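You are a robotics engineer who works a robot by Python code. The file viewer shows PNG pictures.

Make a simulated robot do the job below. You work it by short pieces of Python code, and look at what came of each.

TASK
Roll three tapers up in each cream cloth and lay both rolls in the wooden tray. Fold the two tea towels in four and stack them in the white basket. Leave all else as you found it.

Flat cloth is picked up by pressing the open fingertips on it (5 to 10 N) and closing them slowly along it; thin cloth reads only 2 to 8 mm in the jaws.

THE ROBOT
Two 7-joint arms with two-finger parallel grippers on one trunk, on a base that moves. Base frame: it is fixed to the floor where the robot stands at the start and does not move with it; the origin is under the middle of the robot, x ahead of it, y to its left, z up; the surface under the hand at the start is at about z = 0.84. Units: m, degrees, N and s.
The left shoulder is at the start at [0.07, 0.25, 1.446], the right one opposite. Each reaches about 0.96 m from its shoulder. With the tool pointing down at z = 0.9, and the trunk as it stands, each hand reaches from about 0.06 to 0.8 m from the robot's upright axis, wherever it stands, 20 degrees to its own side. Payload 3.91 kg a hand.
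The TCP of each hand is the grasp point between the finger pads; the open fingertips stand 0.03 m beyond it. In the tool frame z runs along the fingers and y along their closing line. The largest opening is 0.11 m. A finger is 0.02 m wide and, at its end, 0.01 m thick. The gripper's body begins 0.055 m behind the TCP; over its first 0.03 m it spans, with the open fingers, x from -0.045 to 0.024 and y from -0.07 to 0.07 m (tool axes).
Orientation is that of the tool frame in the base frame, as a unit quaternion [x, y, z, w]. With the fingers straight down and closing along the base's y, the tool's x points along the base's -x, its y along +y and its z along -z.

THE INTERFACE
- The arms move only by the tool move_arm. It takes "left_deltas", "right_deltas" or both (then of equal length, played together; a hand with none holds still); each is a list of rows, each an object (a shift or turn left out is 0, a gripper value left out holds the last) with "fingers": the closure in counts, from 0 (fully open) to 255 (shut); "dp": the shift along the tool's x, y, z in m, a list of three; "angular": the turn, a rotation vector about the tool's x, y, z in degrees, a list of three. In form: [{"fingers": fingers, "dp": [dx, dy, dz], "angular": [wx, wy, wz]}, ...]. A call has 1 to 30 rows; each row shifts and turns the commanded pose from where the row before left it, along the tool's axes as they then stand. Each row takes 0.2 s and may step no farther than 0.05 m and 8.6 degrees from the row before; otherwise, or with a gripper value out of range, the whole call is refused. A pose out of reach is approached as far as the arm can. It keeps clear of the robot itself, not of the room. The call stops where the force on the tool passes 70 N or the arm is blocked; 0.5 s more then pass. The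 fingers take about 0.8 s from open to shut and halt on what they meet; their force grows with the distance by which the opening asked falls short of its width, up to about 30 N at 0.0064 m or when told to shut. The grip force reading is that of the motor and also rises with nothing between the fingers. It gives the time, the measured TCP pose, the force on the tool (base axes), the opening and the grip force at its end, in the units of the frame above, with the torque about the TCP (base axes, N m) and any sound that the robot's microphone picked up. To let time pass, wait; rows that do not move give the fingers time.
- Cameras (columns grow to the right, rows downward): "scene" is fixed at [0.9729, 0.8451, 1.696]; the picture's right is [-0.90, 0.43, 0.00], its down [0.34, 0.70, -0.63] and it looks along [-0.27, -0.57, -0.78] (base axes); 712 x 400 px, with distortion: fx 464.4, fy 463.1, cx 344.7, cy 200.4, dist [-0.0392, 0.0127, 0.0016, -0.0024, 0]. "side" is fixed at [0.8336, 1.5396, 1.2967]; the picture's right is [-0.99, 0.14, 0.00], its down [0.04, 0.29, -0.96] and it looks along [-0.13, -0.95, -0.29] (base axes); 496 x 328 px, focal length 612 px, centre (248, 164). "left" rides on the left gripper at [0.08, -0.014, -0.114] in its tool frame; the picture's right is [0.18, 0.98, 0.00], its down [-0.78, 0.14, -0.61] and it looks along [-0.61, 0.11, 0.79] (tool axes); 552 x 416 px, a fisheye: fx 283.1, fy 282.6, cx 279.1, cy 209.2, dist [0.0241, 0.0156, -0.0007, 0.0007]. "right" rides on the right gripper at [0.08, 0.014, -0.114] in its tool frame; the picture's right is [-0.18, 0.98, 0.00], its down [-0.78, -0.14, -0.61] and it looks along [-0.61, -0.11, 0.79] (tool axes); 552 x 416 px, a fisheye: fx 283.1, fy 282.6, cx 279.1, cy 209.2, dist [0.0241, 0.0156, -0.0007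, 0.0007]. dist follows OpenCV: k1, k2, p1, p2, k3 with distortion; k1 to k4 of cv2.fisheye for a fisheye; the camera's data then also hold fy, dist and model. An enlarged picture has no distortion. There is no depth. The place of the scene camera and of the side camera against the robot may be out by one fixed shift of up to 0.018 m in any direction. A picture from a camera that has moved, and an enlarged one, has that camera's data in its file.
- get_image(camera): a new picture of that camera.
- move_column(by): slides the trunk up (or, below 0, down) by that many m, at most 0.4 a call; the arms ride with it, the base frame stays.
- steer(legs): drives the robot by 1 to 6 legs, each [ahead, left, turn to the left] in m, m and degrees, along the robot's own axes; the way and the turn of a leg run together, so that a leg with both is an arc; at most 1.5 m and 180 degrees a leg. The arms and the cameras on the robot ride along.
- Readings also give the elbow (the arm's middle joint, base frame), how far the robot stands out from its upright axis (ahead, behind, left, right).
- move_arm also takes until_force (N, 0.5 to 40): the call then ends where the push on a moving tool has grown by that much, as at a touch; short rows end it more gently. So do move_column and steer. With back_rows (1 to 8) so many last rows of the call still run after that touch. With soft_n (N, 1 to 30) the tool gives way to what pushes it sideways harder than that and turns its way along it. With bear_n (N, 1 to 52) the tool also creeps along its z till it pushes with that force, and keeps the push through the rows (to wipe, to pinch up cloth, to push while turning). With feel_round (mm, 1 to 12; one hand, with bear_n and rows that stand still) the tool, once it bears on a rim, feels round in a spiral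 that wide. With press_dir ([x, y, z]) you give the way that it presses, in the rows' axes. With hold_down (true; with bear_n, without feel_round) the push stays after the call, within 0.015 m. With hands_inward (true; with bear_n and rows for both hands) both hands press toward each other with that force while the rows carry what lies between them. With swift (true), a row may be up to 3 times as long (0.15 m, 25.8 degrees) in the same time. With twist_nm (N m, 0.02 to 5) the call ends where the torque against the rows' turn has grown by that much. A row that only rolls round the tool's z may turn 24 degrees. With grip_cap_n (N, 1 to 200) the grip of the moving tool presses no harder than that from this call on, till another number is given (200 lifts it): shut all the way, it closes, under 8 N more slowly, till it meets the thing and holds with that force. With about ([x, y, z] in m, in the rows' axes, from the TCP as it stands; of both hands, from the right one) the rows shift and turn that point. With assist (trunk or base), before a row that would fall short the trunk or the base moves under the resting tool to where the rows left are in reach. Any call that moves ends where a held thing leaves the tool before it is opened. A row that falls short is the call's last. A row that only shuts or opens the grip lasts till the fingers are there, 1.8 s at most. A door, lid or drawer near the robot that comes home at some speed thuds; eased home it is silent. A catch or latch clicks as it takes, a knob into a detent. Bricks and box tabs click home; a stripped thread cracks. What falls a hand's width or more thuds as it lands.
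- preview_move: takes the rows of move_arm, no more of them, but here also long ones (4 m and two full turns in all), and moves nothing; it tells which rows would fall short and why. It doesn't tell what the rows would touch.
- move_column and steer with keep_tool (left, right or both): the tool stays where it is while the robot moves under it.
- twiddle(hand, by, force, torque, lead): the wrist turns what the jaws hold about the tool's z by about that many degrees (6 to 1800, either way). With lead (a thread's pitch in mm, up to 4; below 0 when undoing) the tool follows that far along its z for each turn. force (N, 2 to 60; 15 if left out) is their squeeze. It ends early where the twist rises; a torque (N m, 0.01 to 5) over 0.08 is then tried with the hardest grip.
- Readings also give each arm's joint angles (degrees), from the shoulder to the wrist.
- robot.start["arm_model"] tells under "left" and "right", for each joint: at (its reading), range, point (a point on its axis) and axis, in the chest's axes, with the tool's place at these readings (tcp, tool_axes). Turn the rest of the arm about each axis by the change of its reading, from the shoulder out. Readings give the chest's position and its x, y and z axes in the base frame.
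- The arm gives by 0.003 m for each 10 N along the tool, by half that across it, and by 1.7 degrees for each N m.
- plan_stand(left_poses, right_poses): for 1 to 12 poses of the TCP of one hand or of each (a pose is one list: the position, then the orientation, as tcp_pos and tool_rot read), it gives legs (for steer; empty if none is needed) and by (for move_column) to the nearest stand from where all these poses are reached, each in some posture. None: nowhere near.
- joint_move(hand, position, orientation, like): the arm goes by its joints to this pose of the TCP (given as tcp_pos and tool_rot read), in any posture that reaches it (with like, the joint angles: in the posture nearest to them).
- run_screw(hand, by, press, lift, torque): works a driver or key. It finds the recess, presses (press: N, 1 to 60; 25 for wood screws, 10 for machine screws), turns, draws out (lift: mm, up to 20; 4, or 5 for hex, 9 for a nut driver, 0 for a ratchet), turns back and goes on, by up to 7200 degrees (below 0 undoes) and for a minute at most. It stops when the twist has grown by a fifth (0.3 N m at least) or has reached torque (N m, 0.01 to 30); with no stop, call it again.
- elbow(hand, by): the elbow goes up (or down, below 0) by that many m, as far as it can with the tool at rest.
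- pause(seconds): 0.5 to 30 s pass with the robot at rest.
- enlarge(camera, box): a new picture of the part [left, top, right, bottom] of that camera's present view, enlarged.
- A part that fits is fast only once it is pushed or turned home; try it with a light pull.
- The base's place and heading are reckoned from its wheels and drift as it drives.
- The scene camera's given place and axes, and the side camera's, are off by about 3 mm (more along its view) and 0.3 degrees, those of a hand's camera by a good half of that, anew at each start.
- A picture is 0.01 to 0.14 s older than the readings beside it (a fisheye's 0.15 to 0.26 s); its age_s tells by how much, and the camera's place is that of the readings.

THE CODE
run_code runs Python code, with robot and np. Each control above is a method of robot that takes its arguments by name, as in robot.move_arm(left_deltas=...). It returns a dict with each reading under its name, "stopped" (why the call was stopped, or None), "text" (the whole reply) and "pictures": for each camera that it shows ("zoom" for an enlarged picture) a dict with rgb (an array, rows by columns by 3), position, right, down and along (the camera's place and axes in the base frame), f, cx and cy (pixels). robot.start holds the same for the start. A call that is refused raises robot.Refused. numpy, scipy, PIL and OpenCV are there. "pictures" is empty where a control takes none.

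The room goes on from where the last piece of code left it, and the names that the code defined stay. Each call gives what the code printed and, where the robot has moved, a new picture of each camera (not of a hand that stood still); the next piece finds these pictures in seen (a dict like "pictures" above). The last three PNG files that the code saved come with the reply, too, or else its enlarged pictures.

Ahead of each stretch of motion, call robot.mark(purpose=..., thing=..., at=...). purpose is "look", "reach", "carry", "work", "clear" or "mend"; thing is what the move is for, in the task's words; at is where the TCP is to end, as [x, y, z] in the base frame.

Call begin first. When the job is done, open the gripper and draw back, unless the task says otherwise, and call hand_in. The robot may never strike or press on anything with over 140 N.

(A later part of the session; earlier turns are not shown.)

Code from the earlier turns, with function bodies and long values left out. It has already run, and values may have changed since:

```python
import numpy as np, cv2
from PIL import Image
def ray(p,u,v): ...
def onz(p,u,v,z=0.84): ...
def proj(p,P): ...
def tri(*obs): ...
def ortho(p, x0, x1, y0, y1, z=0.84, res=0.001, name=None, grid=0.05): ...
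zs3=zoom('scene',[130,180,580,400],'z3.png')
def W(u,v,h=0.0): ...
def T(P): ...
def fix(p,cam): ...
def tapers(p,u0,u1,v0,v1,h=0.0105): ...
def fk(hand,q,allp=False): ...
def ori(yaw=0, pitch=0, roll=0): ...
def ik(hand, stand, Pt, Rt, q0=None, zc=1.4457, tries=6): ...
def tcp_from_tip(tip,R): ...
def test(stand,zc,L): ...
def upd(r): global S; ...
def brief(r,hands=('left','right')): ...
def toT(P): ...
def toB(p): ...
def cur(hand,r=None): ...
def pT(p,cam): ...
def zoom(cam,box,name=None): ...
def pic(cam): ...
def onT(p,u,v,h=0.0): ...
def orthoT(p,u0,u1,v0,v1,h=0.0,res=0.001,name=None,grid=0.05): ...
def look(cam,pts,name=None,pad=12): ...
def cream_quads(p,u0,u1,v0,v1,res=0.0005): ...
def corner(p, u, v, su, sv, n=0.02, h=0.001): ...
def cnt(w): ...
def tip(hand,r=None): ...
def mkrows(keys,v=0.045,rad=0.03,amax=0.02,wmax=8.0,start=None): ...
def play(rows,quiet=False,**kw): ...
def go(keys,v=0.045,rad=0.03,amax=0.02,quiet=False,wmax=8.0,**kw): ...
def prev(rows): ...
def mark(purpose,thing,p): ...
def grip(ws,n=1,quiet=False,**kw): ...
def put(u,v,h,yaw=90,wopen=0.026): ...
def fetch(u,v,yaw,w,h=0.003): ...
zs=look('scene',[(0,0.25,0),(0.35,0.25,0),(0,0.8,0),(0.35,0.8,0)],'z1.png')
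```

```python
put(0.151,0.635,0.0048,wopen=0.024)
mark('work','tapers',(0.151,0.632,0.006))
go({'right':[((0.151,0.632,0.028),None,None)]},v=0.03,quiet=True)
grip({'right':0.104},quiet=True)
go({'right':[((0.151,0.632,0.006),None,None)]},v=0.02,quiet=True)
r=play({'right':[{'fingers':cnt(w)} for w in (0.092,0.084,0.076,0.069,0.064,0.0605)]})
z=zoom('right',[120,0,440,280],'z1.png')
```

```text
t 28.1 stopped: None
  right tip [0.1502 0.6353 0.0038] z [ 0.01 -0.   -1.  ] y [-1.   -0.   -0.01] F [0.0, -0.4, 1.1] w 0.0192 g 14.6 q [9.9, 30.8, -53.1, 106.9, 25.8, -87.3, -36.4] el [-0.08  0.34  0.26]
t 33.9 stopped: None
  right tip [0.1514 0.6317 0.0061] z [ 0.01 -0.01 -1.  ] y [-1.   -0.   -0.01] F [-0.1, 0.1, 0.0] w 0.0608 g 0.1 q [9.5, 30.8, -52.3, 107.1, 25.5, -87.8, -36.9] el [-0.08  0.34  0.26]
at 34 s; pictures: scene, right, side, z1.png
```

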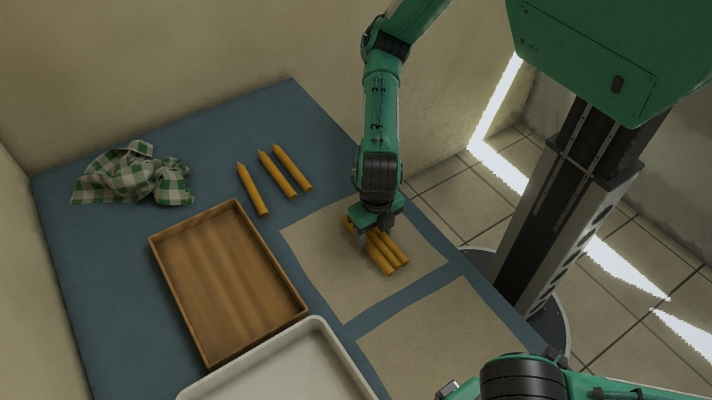

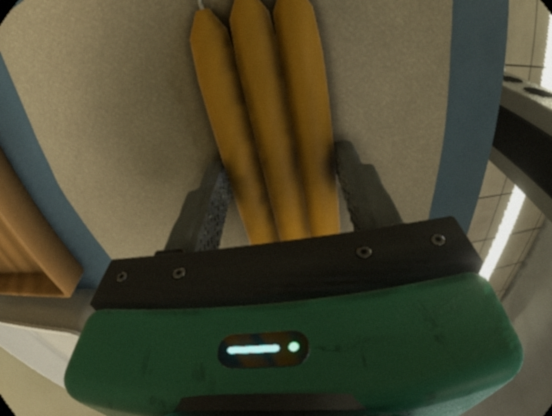

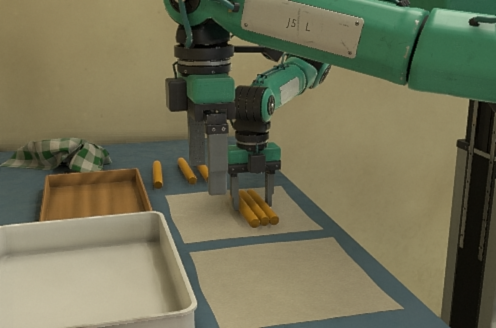

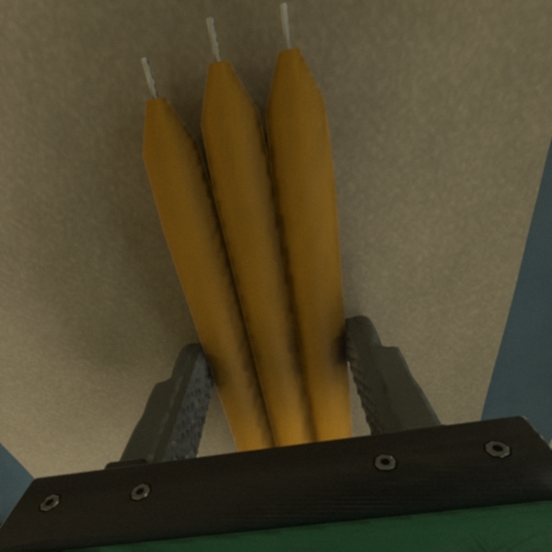

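```python
def edge_u(p,v,u0,u1,h=0.001,w=0.004):
    res=0.00025; im=orthoT(p,u0,u1,v-w,v+w,h=h,res=res,grid=0).astype(float)
    s=(im[...,0]-im[...,2]).mean(1); g=np.abs(np.gradient(cv2.GaussianBlur(s[:,None],(1,0),sigmaX=0.1,sigmaY=3)[:,0]))
    return round(u1-np.argmax(g[5:-5])*res-5*res,4)
s0=pT(zs3,'scene')
print('near',[(v,edge_u(s0,v,0.02,0.07)) for v in(0.51,0.54,0.58,0.63,0.68,0.72,0.75)])
print('far',[(v,edge_u(s0,v,0.29,0.335)) for v in(0.51,0.54,0.58,0.63,0.68,0.72,0.75)])
vR,vL=0.531,0.728
keys={'right':[((0.151,0.632,0.05),None,None),((0.053,vR,0.03),ori(0,-10),0.032),((0.053,vR,0.0),None,None),((0.053,vR+0.014,0.0),None,None),((0.11,vR+0.014,0.06),ori(0,15),None),((0.158,vR+0.014,0.031),ori(0,45),None)],
      'left':[(None,None,None),((0.053,vL,0.03),ori(0,-10),0.032),((0.053,vL,0.0),None,None),((0.053,vL-0.014,0.0),None,None),((0.11,vL-0.014,0.06),ori(0,15),None),((0.158,vL-0.014,0.031),ori(0,45),None)]}
prev(mkrows(keys));
```

```text
near [(0.51, np.float64(0.0413)), (0.54, np.float64(0.044)), (0.58, np.float64(0.046)), (0.63, np.float64(0.046)), (0.68, np.float64(0.048)), (0.72, np.float64(0.047)), (0.75, np.float64(0.0443))]
far [(0.51, np.float64(0.3133)), (0.54, np.float64(0.3135)), (0.58, np.float64(0.3163)), (0.63, np.float64(0.3193)), (0.68, np.float64(0.3175)), (0.72, np.float64(0.3163)), (0.75, np.float64(0.3163))]
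22 rows: every row is in reach
at 34 s; pictures: scene, side
```

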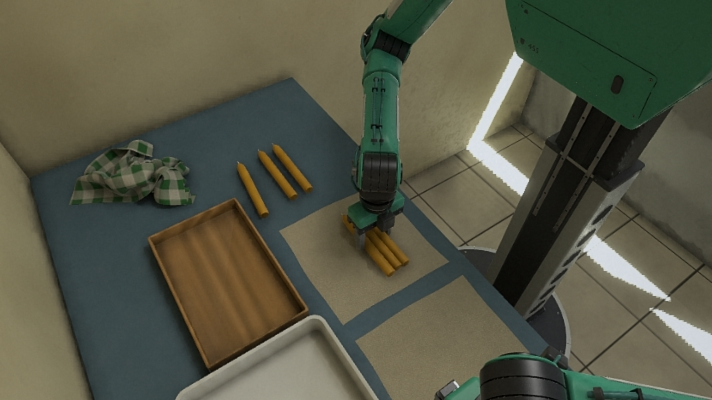

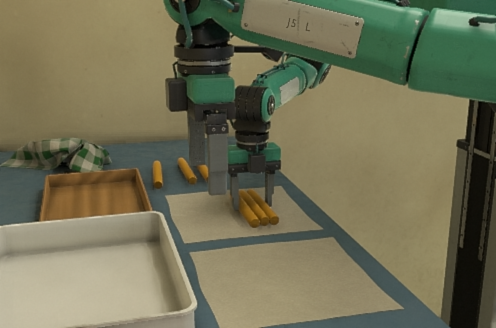

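```python
mark('clear','tapers',(0.151,0.632,0.05))
grip({'right':0.072},quiet=True)
mark('reach','cream cloth',(0.056,vR,0.0))
keys={'right':[((0.151,0.632,0.055),None,None),((0.056,vR,0.05),ori(0,-10),0.032),((0.056,vR,0.018),None,None)],
      'left':[((0.30,1.04,0.21),None,0.032),((0.0595,vL,0.05),ori(0,-10),0.032),((0.0595,vL,0.018),None,None)]}
r=go(keys,v=[0.04,0.047,0.03])
pr=pic('right'); pl=pic('left')
print(edge_u(pr,vR,0.02,0.06),edge_u(pl,vL,0.02,0.06))
print(corner(pr,0.04,0.495,-1,-1),corner(pl,0.043,0.765,-1,1))
```

```text
t 38.9 stopped: None
  right tip [0.0568 0.5308 0.0176] z [ 0.17  0.   -0.99] y [-0.  1.  0.] F [0.0, -0.2, 0.0] w 0.0316 g 0.0 q [-28.0, 28.2, -19.4, 122.7, 8.6, -77.5, 30.8] el [-0.3   0.35  0.28]
  left tip [0.0586 0.7282 0.0187] z [ 0.18  0.   -0.98] y [-0.  1.  0.] F [-0.5, -0.1, -0.2] w 0.0318 g 0.1 q [14.7, 11.3, -79.3, 103.9, 6.6, -93.7, 80.0] el [-0.05  1.09  0.22]
0.0438 0.049
[0.04125 0.49825] [0.04575 0.76725]
at 39 s; pictures: scene, right, left, side
```

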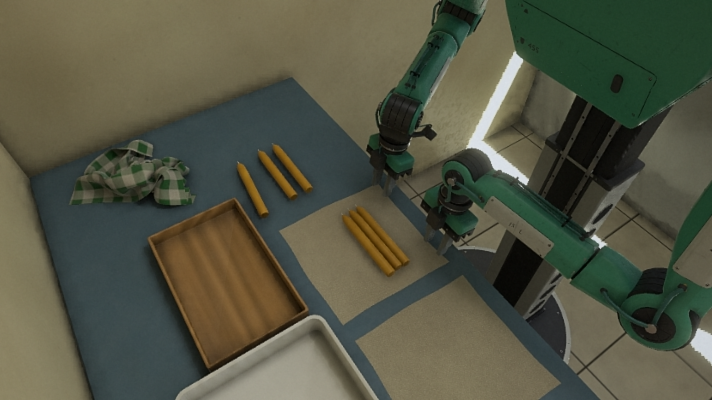

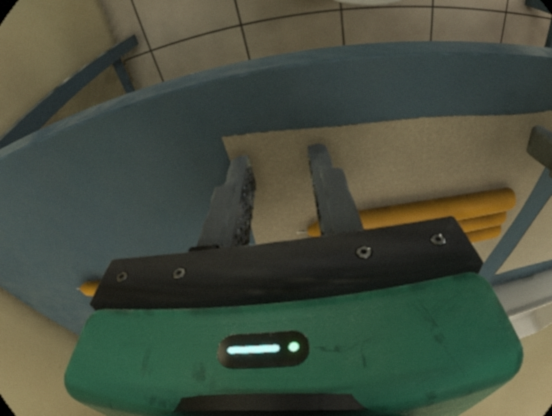

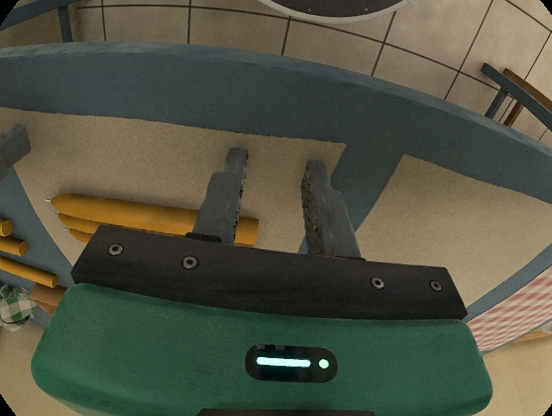

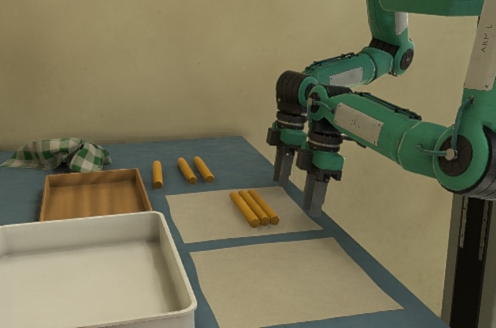

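```python
def shift_rows(hand,d,ws):
    _,R=cur(hand); n=len(ws)
    return [dict({'dp':(R.T@np.array(d,float)/n).round(6).tolist()},**({} if w is None else {'fingers':cnt(w)})) for w in ws]
go({'right':[((0.056,vR+0.002,0.004),None,None)],'left':[((0.061,vL+0.001,0.004),None,None)]},v=0.012,quiet=True)
r=play({'right':[{}]*5,'left':[{}]*5},bear_n=7)
```

```text
t 41.0 stopped: None
  right tip [0.0566 0.5336 0.0019] z [ 0.17 -0.   -0.99] y [-0.  1. -0.] F [-0.5, -1.1, 8.3] w 0.0316 g 0.0 q [-27.7, 27.4, -20.1, 120.1, 7.7, -75.5, 30.6] el [-0.3   0.36  0.28]
  left tip [6.180e-02 7.286e-01 7.000e-04] z [ 0.18  0.   -0.98] y [-0.  1.  0.] F [-0.1, 1.4, 6.9] w 0.0318 g 0.0 q [14.4, 11.2, -79.1, 101.0, 6.3, -90.8, 79.5] el [-0.05  1.09  0.22]
at 41 s; pictures: scene, right, left, side
```

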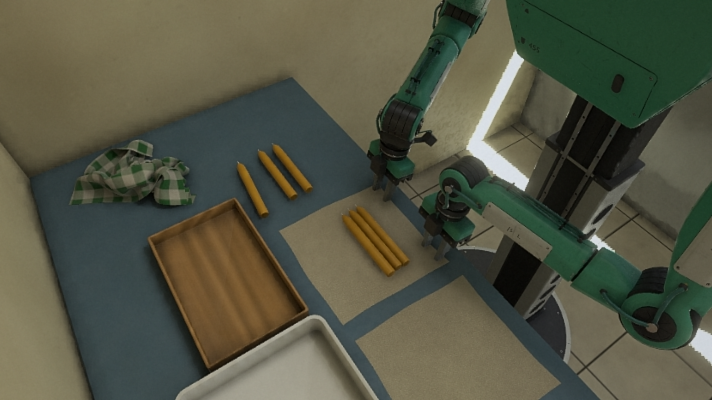

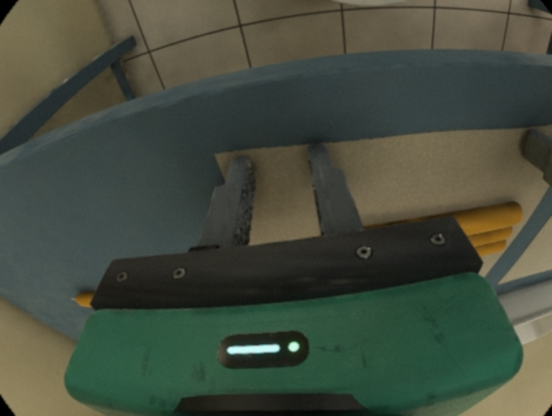

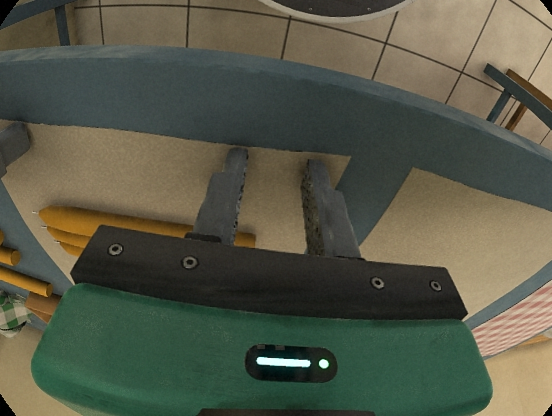

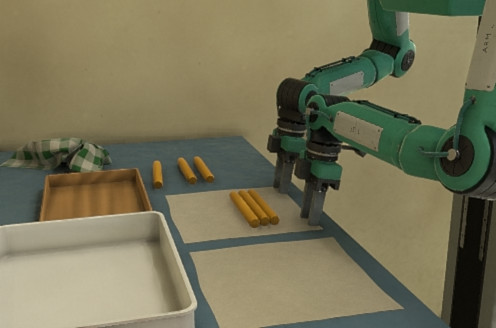

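```python
mark('work','cream cloth',(0.057,0.547,0.0))
ws=[0.028,0.024,0.020,0.016,0.012,0.008,0.004,0.0]
rows={'right':shift_rows('right',(0,0.014,0),ws)+[{}]*2,'left':shift_rows('left',(0,-0.014,0),ws)+[{}]*2}
r=play(rows,bear_n=7)
z=zoom('right',[170,80,400,260],'z1.png'); z=zoom('left',[170,80,400,260],'z2.png')
zs=look('scene',[(0,0.45,0),(0.35,0.45,0),(0,0.8,0),(0.35,0.8,0)],'z3.png')
```

```text
t 43.3 stopped: None
  right tip [0.0578 0.5478 0.0019] z [ 0.17 -0.   -0.99] y [-0.  1. -0.] F [0.4, -1.9, 6.7] w 0.002 g 13.0 q [-26.8, 25.8, -21.6, 120.0, 6.1, -76.6, 31.0] el [-0.3   0.37  0.27]
  left tip [6.220e-02 7.147e-01 6.000e-04] z [ 0.17  0.   -0.99] y [0. 1. 0.] F [-0.9, 2.4, 10.0] w 0.0068 g 22.4 q [14.5, 9.3, -79.1, 99.3, 6.2, -91.0, 79.2] el [-0.05  1.08  0.22]
at 43 s; pictures: scene, right, left, side, z1.png, z2.png, z3.png
```

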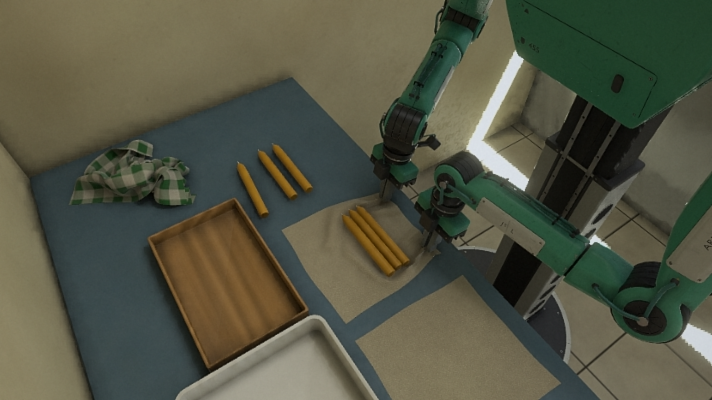

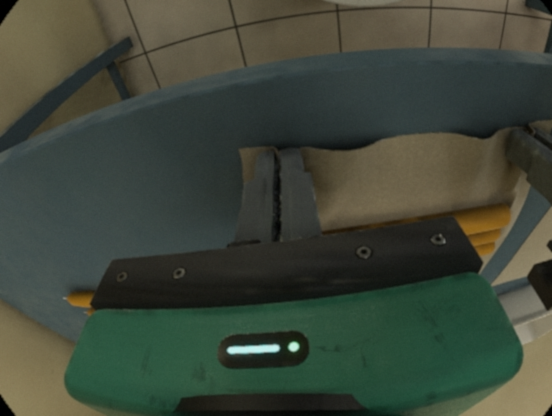

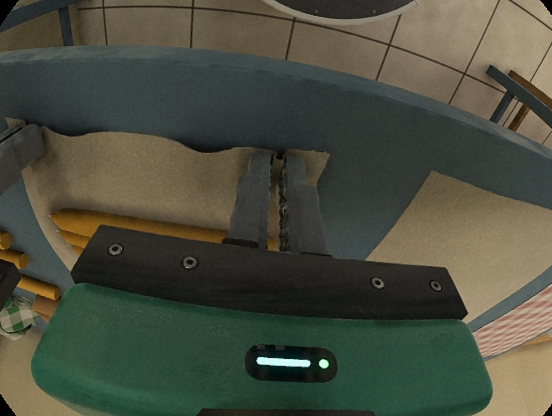

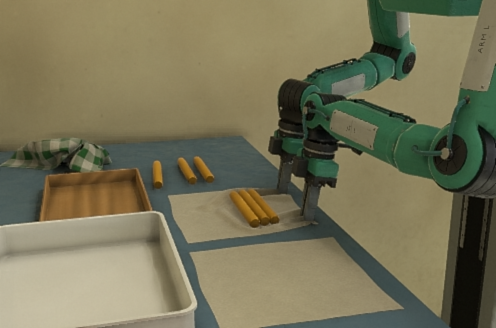

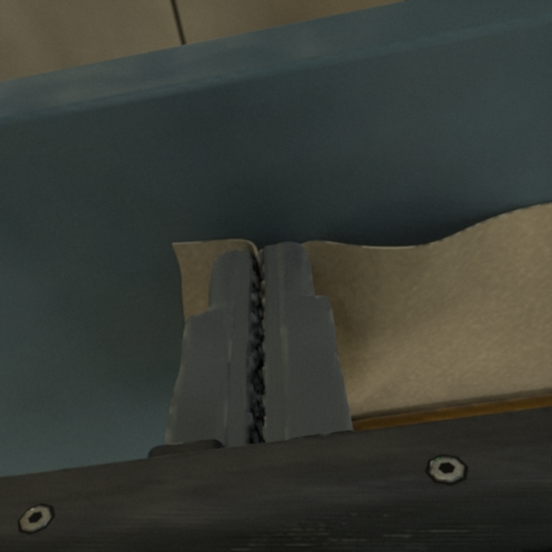

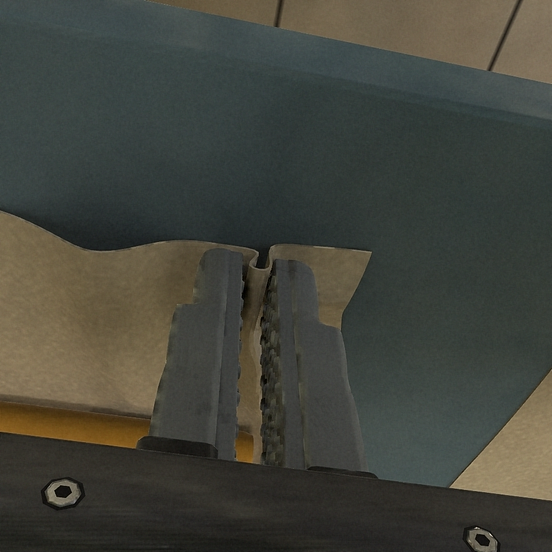

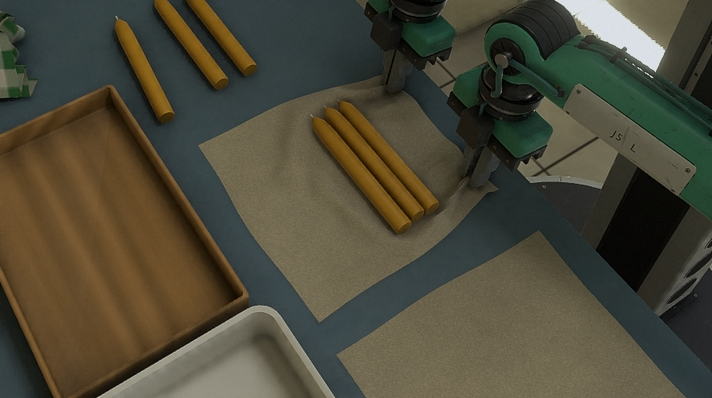

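```python
mark('work','cream cloth',(0.153,0.543,0.031))
arc=[((0.064,0.022),-6),((0.082,0.045),3),((0.110,0.056),16),((0.138,0.049),32)]
keys={'right':[((u,0.5478-0.0013*(i+1),h),ori(0,p),None) for i,((u,h),p) in enumerate(arc)],
      'left':[((u+0.002,0.7147+0.0013*(i+1),h-0.001),ori(0,p),None) for i,((u,h),p) in enumerate(arc)]}
r=go(keys,v=0.014,rad=0.015,wmax=6)
zs=look('scene',[(0,0.45,0),(0.35,0.45,0),(0,0.8,0),(0.35,0.8,0)],'z3.png')
zd=look('side',[(0.03,0.5,0),(0.33,0.5,0.1),(0.03,0.8,0),(0.33,0.8,0)],'z2.png')
```

```text
t 45.8 stopped: None
  right tip [0.1366 0.542  0.0467] z [-0.53  0.   -0.85] y [-0.  1.  0.] F [-0.2, 0.1, -0.1] w 0.0018 g 12.5 q [11.7, 29.3, -35.1, 96.2, 49.2, -115.2, 37.4] el [-0.06  0.35  0.26]
  left tip [0.1399 0.7193 0.0449] z [-0.52 -0.   -0.85] y [-0.  1.  0.] F [-0.2, 0.0, -0.2] w 0.0068 g 22.3 q [27.4, 1.3, -59.8, 76.5, 51.3, -106.7, 60.9] el [0.04 1.02 0.25]
at 46 s; pictures: scene, right, left, side, z3.png, z2.png
```

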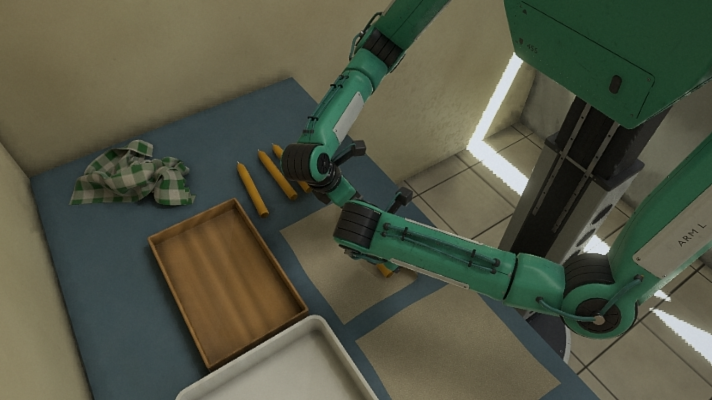

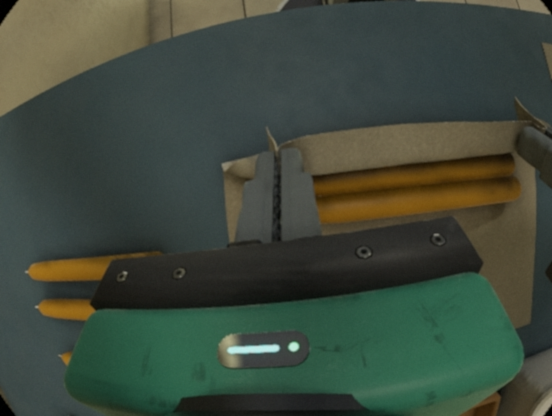

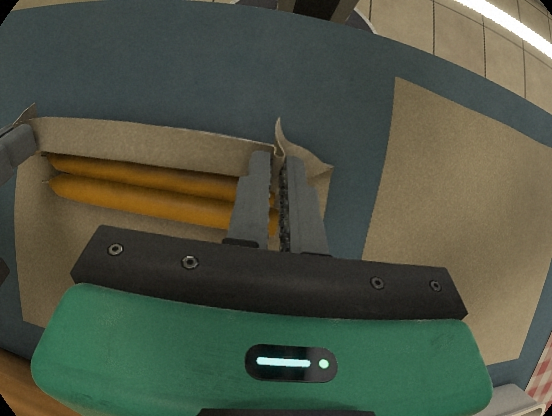

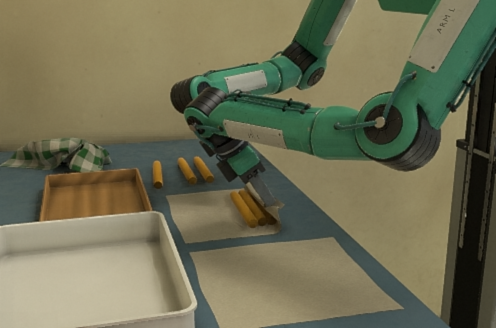

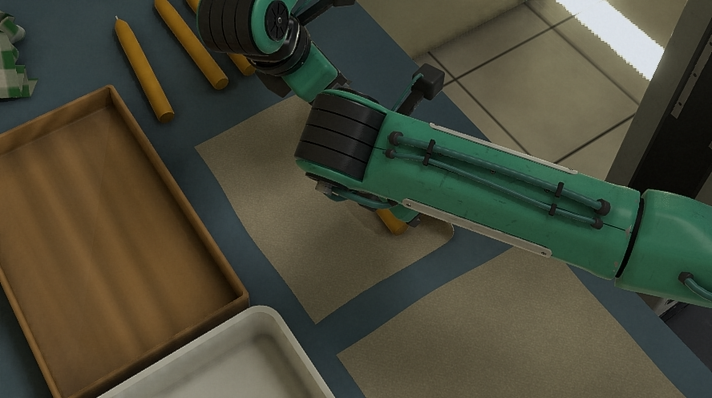

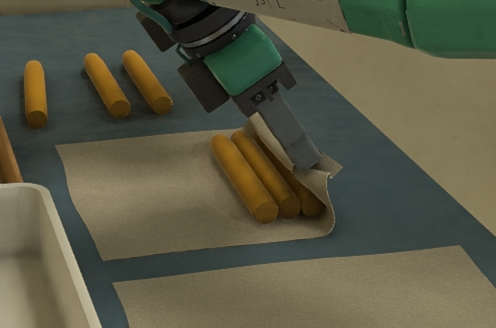

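```python
def look(cam,pts,name=None,pad=6):
    p=pic(cam); uv=proj(p,pts); H,Wd=p['rgb'].shape[:2]
    b=[max(0,uv[:,0].min()-pad),max(0,uv[:,1].min()-pad),min(Wd,uv[:,0].max()+pad),min(H,uv[:,1].max()+pad)]
    return zoom(cam,b,name)
def onV(p,x,y,v):
    o,d=ray(p,x,y); return o+d*(v-o[1])/d[1]
def sideview(u0,u1,v,name,h1=0.09,cam='side',g=0.02):
    z=look(cam,[(u0,v,-0.01),(u1,v,-0.01),(u0,v,h1),(u1,v,h1)])
    k=1.6; im=cv2.resize(z['rgb'],None,fx=k,fy=k,interpolation=cv2.INTER_CUBIC)
    im=np.clip(im.astype(float)*1.5,0,255).astype(np.uint8)
    for u in np.arange(np.ceil(u0/g)*g,u1+1e-6,g):
        for h in np.arange(0,h1+1e-6,g):
            x,y=(proj(z,(u,v,h))[0]+0.5)*k-0.5; cv2.circle(im,(int(x),int(y)),1,(255,0,0),-1)
            if h==0: cv2.putText(im,'%.2f'%u,(int(x)-14,int(y)+26),0,0.4,(255,255,0),1)
    Image.fromarray(im).save(name); return z
zd=sideview(0.08,0.22,0.722,'z2.png')
z=zoom('left',[170,80,400,260],'z1.png');z=zoom('right',[170,80,400,260],'z3.png')
```

```text
at 46 s; pictures: z2.png, z1.png, z3.png
```

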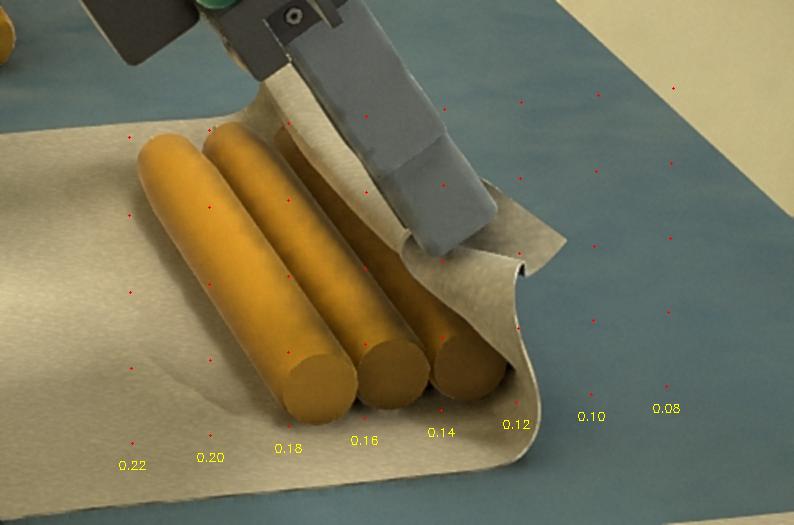

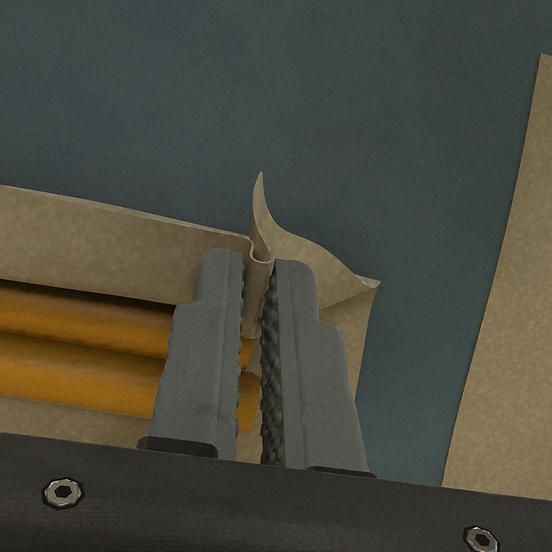

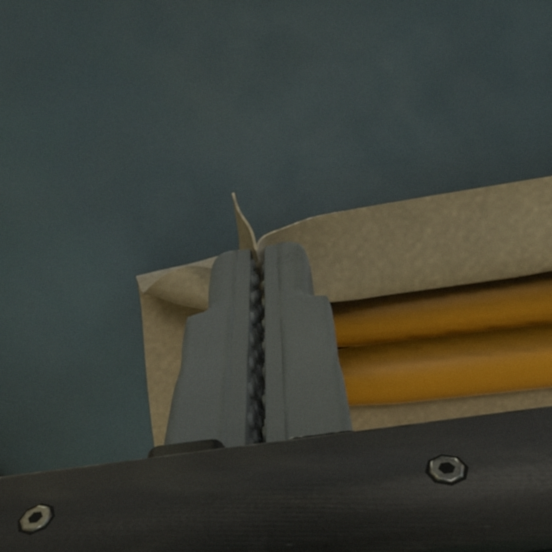

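```python
arc=[((0.152,0.042),40),((0.161,0.033),48)]
keys={'right':[((u,0.5425,h),ori(0,p),None) for i,((u,h),p) in enumerate(arc)],
      'left':[((u+0.003,0.720,h-0.001),ori(0,p),None) for i,((u,h),p) in enumerate(arc)]}
rows=mkrows(keys,v=0.008,rad=0.01,wmax=5); prev(rows)
r=play(rows)
zd=sideview(0.08,0.22,0.722,'z2.png')
```

```text
5 rows: every row is in reach
t 47.3 stopped: None
  right tip [0.1618 0.5428 0.0327] z [-0.74  0.   -0.67] y [-0.    1.    0.01] F [-0.4, 0.0, -0.4] w 0.0018 g 12.7 q [26.9, 28.8, -51.7, 75.6, 67.6, -115.2, 36.8] el [0.02 0.35 0.29]
  left tip [0.1638 0.7198 0.0316] z [-0.74  0.   -0.67] y [0. 1. 0.] F [0.2, 0.2, 0.0] w 0.0068 g 21.8 q [35.5, -4.2, -61.8, 52.6, 66.6, -107.9, 51.4] el [0.09 0.99 0.28]
at 47 s; pictures: scene, right, left, side, z2.png
```

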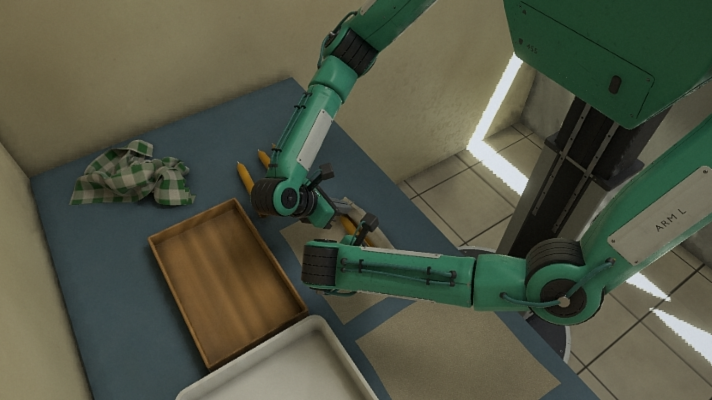

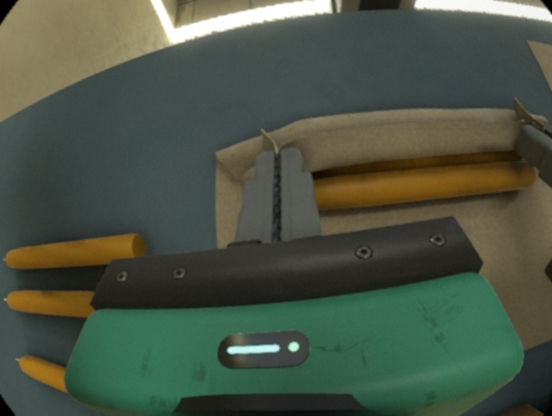

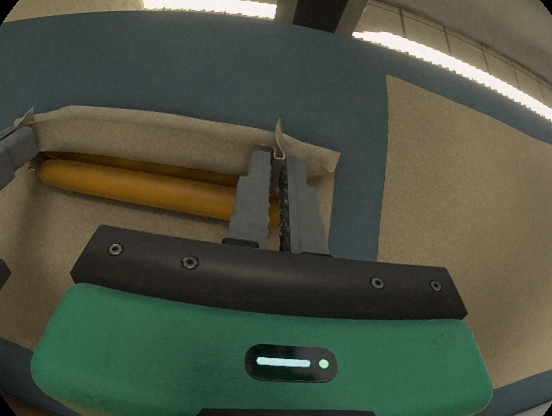

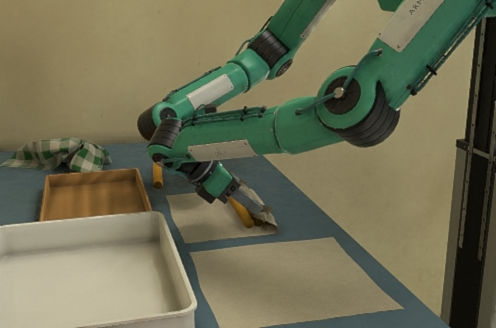

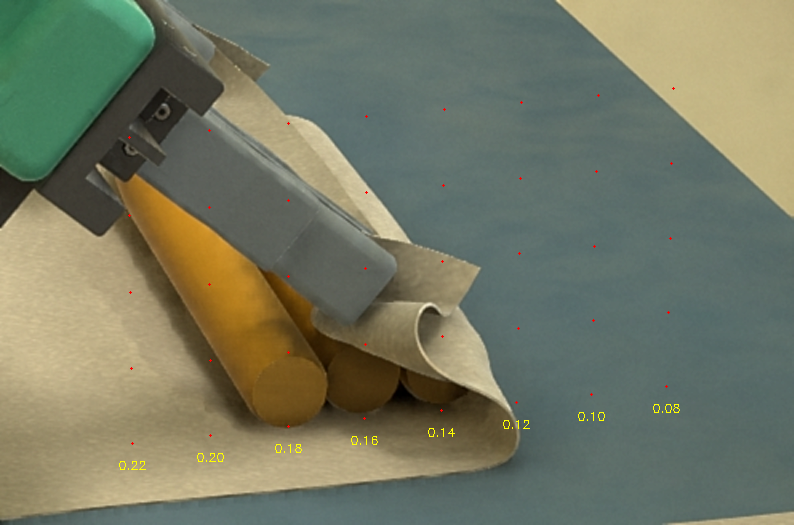

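```python
mark('clear','cream cloth',(0.215,0.543,0.05))
r=play({h:[{'fingers':cnt(w)} for w in (0.015,0.025,0.034)] for h in('right','left')},quiet=True)
keys={'right':[((0.19,0.5415,0.036),None,None),((0.225,0.538,0.05),ori(0,38),None)],
      'left':[((0.192,0.721,0.035),None,None),((0.227,0.724,0.05),ori(0,38),None)]}
r=go(keys,v=0.012,rad=0.015)
zd=sideview(0.08,0.24,0.722,'z2.png')
```

```text
t 50.3 stopped: None
  right tip [0.2252 0.5376 0.05  ] z [-0.62 -0.   -0.79] y [ 0.  1. -0.] F [-0.4, 0.0, -0.1] w 0.0338 g 0.0 q [37.4, 32.3, -62.1, 75.7, 72.4, -105.7, 38.0] el [0.07 0.33 0.33]
  left tip [0.2265 0.7248 0.0499] z [-0.61 -0.   -0.79] y [ 0.  1. -0.] F [-0.4, 0.2, 0.1] w 0.0338 g 0.1 q [40.4, -3.1, -62.1, 54.3, 63.0, -104.8, 50.8] el [0.11 0.99 0.3 ]
at 50 s; pictures: scene, right, left, side, z2.png
```

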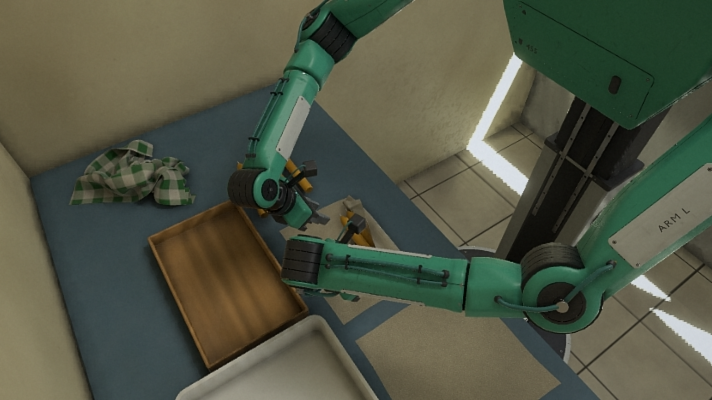

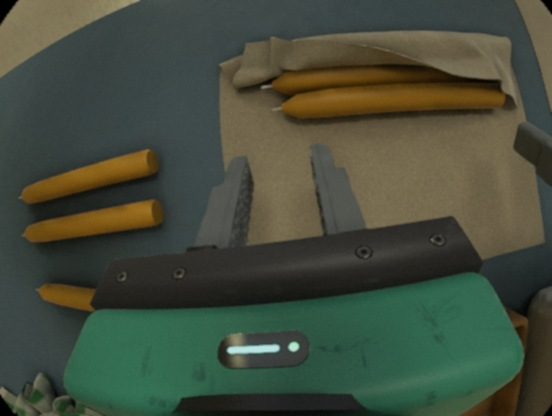

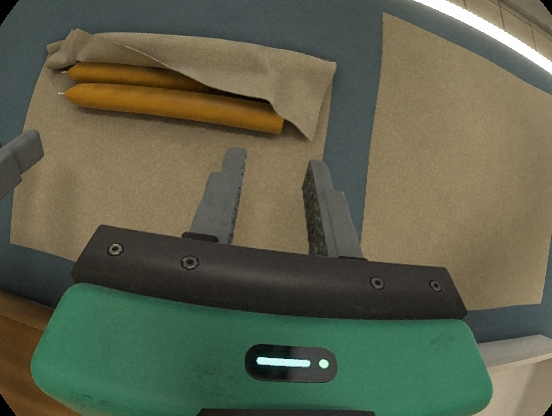

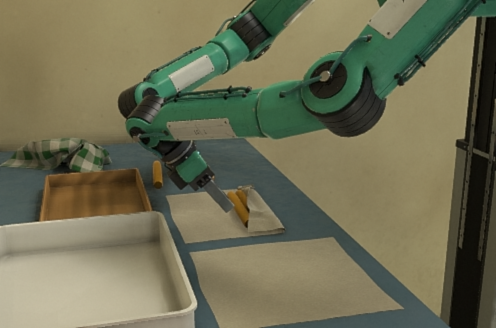

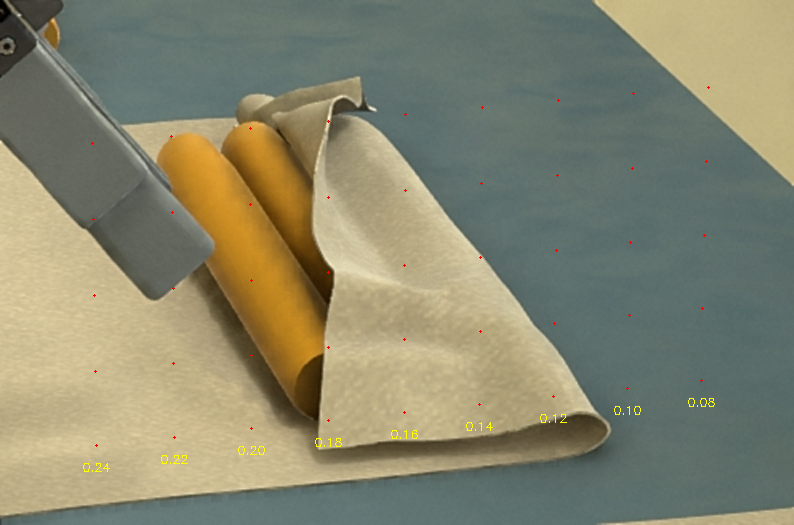

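```python
zr=zoom('right',[200,10,380,140],'z1.png'); 
zl=zoom('left',[30,10,350,160],'z2.png')
pr=zoom('right',[200,0,540,160])
orthoT(pr,0.08,0.26,0.47,0.79,h=0.018,res=0.0003,name='o1.png',grid=0.02)
print(tapers(pr,0.165,0.25,0.5,0.8))
```

```text
[{'c': array([0.1792, 0.6387]), 'ang': np.float64(-2.3), 'L': np.float64(0.1917), 'w': np.float64(0.0248)}]
at 50 s; pictures: z1.png, z2.png, o1.png
```

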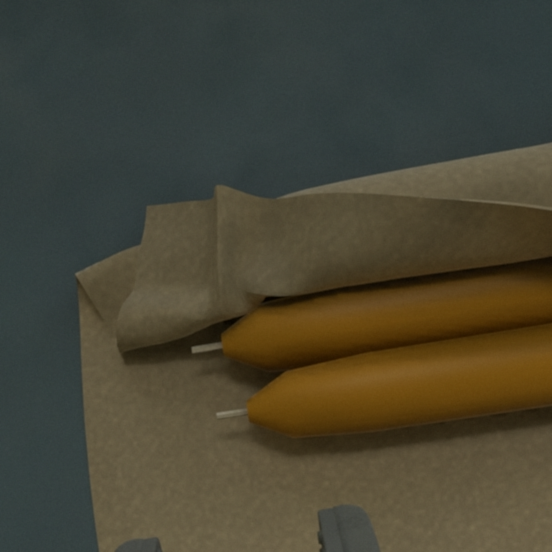

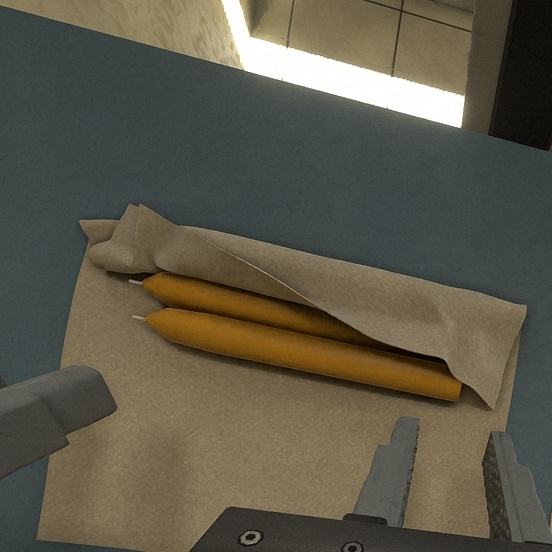

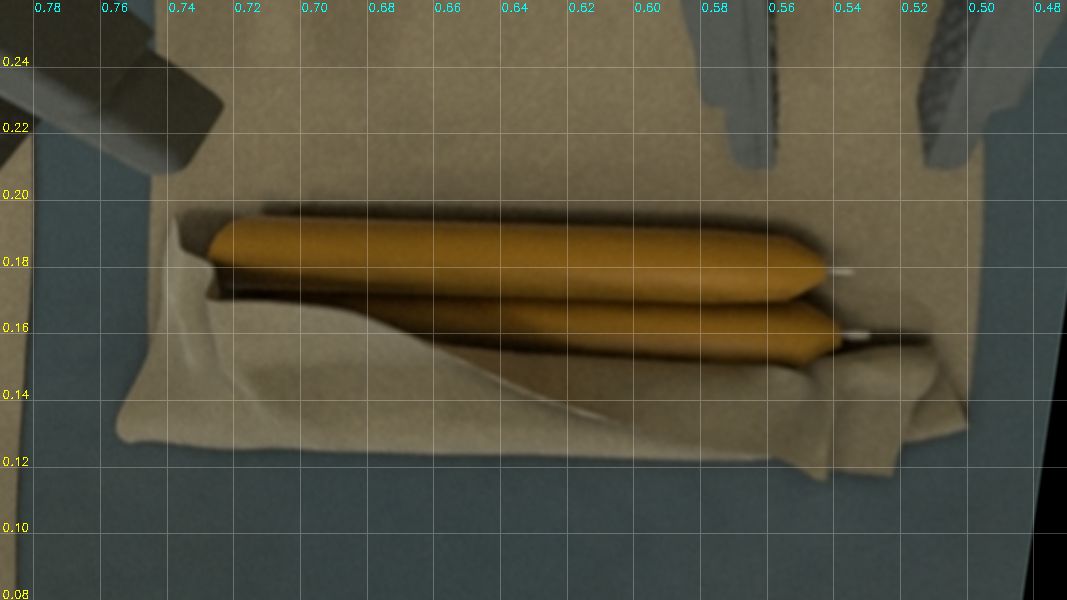

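```python
zl2=zoom('left',[35,15,135,105],'z2.png')
zd2=look('side',[(0.10,0.52,0),(0.19,0.52,0),(0.10,0.52,0.06),(0.19,0.6,0.0)],'z3.png')
zs=look('scene',[(0.1,0.48,0),(0.2,0.48,0),(0.1,0.62,0),(0.2,0.62,0)],'z1.png')
for a,b in(((147,205),(128,205)),((218,185),(140,205)),((147,205),(140,205)),((218,185),(128,205)),((76,273),(79,220)),((118,350),(89,258)),((192,350),(129,281))):
    X,e=tri((zr,*a),(zl,*b)); print(a,b,X.round(4),np.round(e,4),(proj(zd,X)[0]*1.6).round(0))
```

```text
(147, 205) (128, 205) [0.1158 0.5224 0.0114] [0.0024 0.0024] [356. 108.]
(218, 185) (140, 205) [0.1262 0.544  0.0286] [0.0022 0.0022] [342.  78.]
(147, 205) (140, 205) [0.1092 0.521  0.0029] [0.0019 0.0019] [376. 132.]
(218, 185) (128, 205) [0.1314 0.5444 0.0352] [0.0026 0.0026] [325.  58.]
(76, 273) (79, 220) [0.13   0.4986 0.0108] [0.0021 0.0021] [288.  89.]
(118, 350) (89, 258) [0.1523 0.5075 0.0107] [0.0001 0.0001] [223. 105.]
(192, 350) (129, 281) [0.1591 0.5293 0.0116] [0.002 0.002] [219. 127.]
at 50 s; pictures: z2.png, z3.png, z1.png
```

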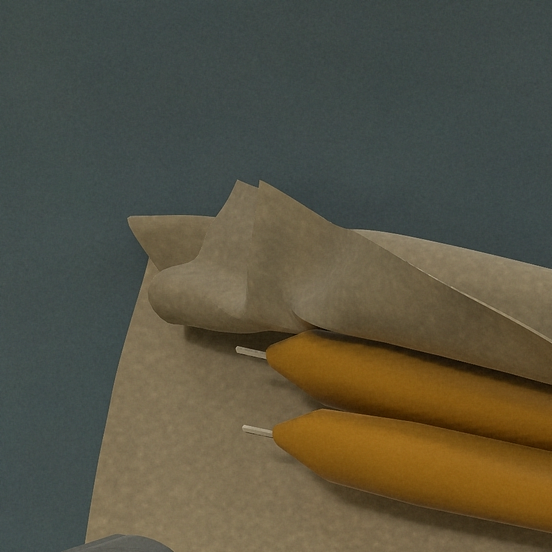

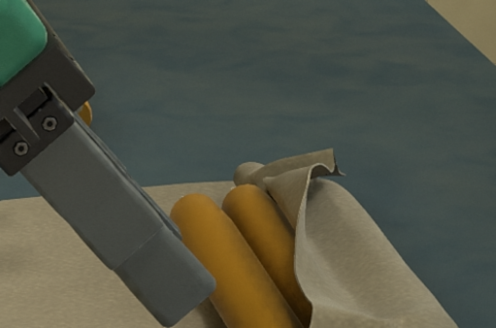

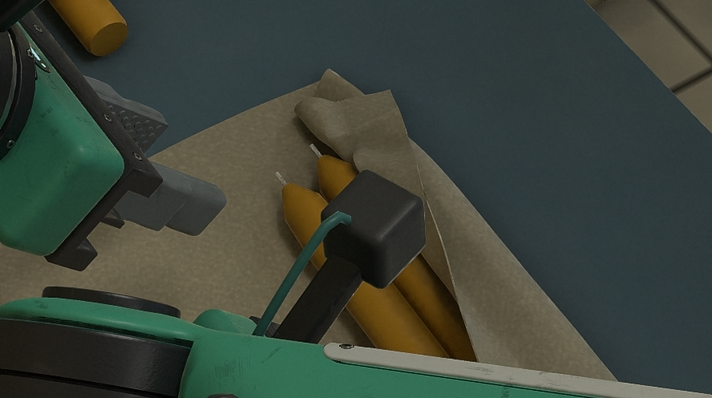

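```python
pl=pic('left'); pr=pic('right')
print('far',[(v,edge_u(pl,v,0.29,0.34)) for v in(0.51,0.53,0.55)],[(v,edge_u(pr,v,0.29,0.34)) for v in(0.70,0.72,0.75)])
A=zoom('left',[30,10,350,160]); B=zoom('right',[200,0,540,160])
a=orthoT(A,0.09,0.21,0.48,0.78,h=0.008,res=0.0003,grid=0.02); b=orthoT(B,0.09,0.21,0.48,0.78,h=0.008,res=0.0003,grid=0.02)
Image.fromarray(np.clip(np.vstack([a,b])*1.4,0,255).astype(np.uint8)).save('o1.png')
zd=sideview(0.09,0.21,0.757,'z2.png',h1=0.06)
print(A['position'],B['position'])
```

```text
far [(0.51, np.float64(0.316)), (0.53, np.float64(0.3158)), (0.55, np.float64(0.3163))] [(0.7, np.float64(0.315)), (0.72, np.float64(0.3148)), (0.75, np.float64(0.3145))]
[0.25222604 0.71039594 0.2119    ] [0.25218565 0.55187198 0.2126    ]
at 50 s; pictures: o1.png, z2.png
```

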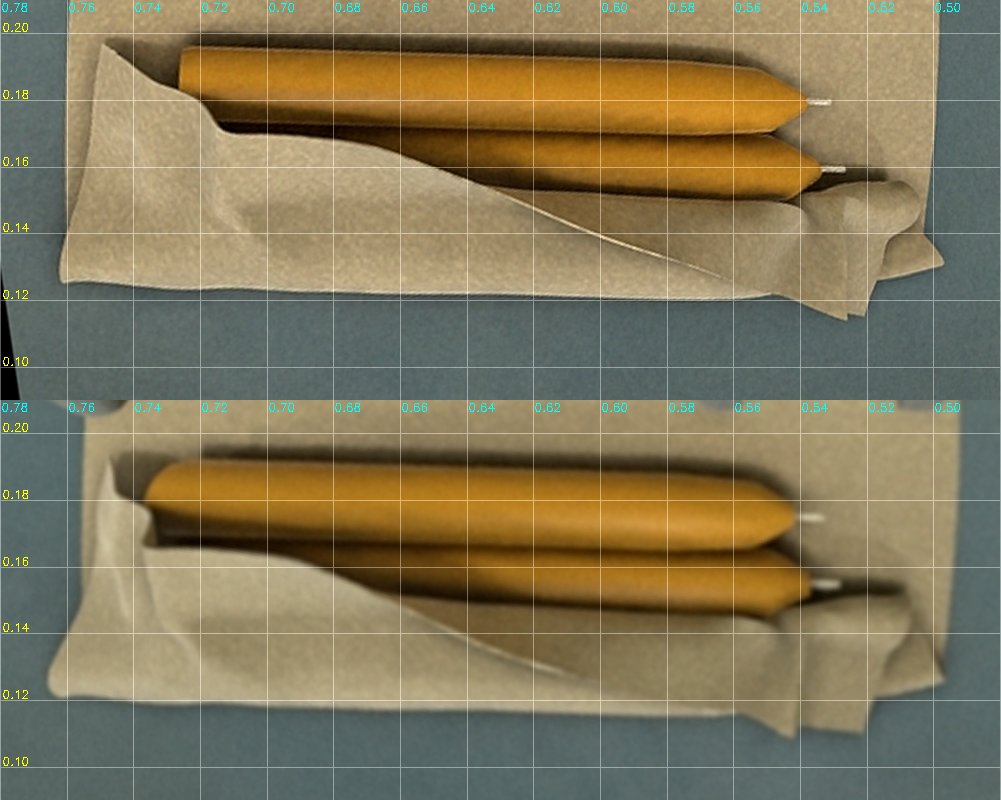

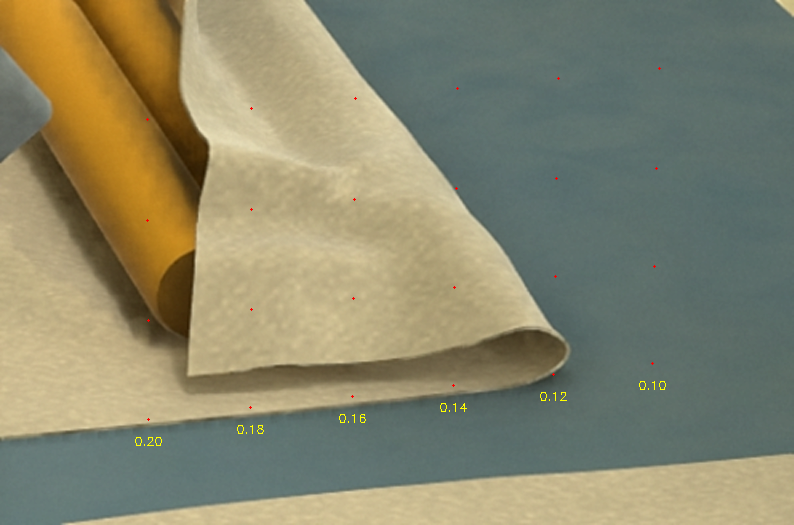

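```python
vR,vL=0.567,0.729
mark('reach','cream cloth',(0.10,vR,0.0245))
keys={'right':[((0.20,0.545,0.062),ori(0,28),0.038),((0.105,vR,0.06),ori(0,0),None),((0.098,vR,0.0245),None,None)],
      'left':[((0.20,0.726,0.062),ori(0,28),0.038),((0.105,vL,0.06),ori(0,0),None),((0.098,vL,0.0235),None,None)]}
rows=mkrows(keys,v=[0.03,0.035,0.02],rad=0.018); r=prev(rows)
if 'every row' in r['text']:
    r=play(rows)
    zd=sideview(0.08,0.21,0.757,'z2.png',h1=0.06)
```

```text
8 rows: every row is in reach
t 52.4 stopped: None
  right tip [0.0971 0.5671 0.0245] z [-0. -0. -1.] y [ 0.  1. -0.] F [0.0, 0.0, -0.1] w 0.0378 g 0.0 q [15.6, 48.1, -66.8, 117.2, 32.5, -78.7, 64.6] el [-0.07  0.25  0.34]
  left tip [0.0977 0.7282 0.0239] z [ 0. -0. -1.] y [ 0.  1. -0.] F [-0.3, 0.0, -0.2] w 0.0378 g 0.0 q [26.5, 11.6, -81.0, 99.1, 27.8, -91.6, 81.1] el [0.03 1.09 0.25]
at 52 s; pictures: scene, right, left, side, z2.png
```

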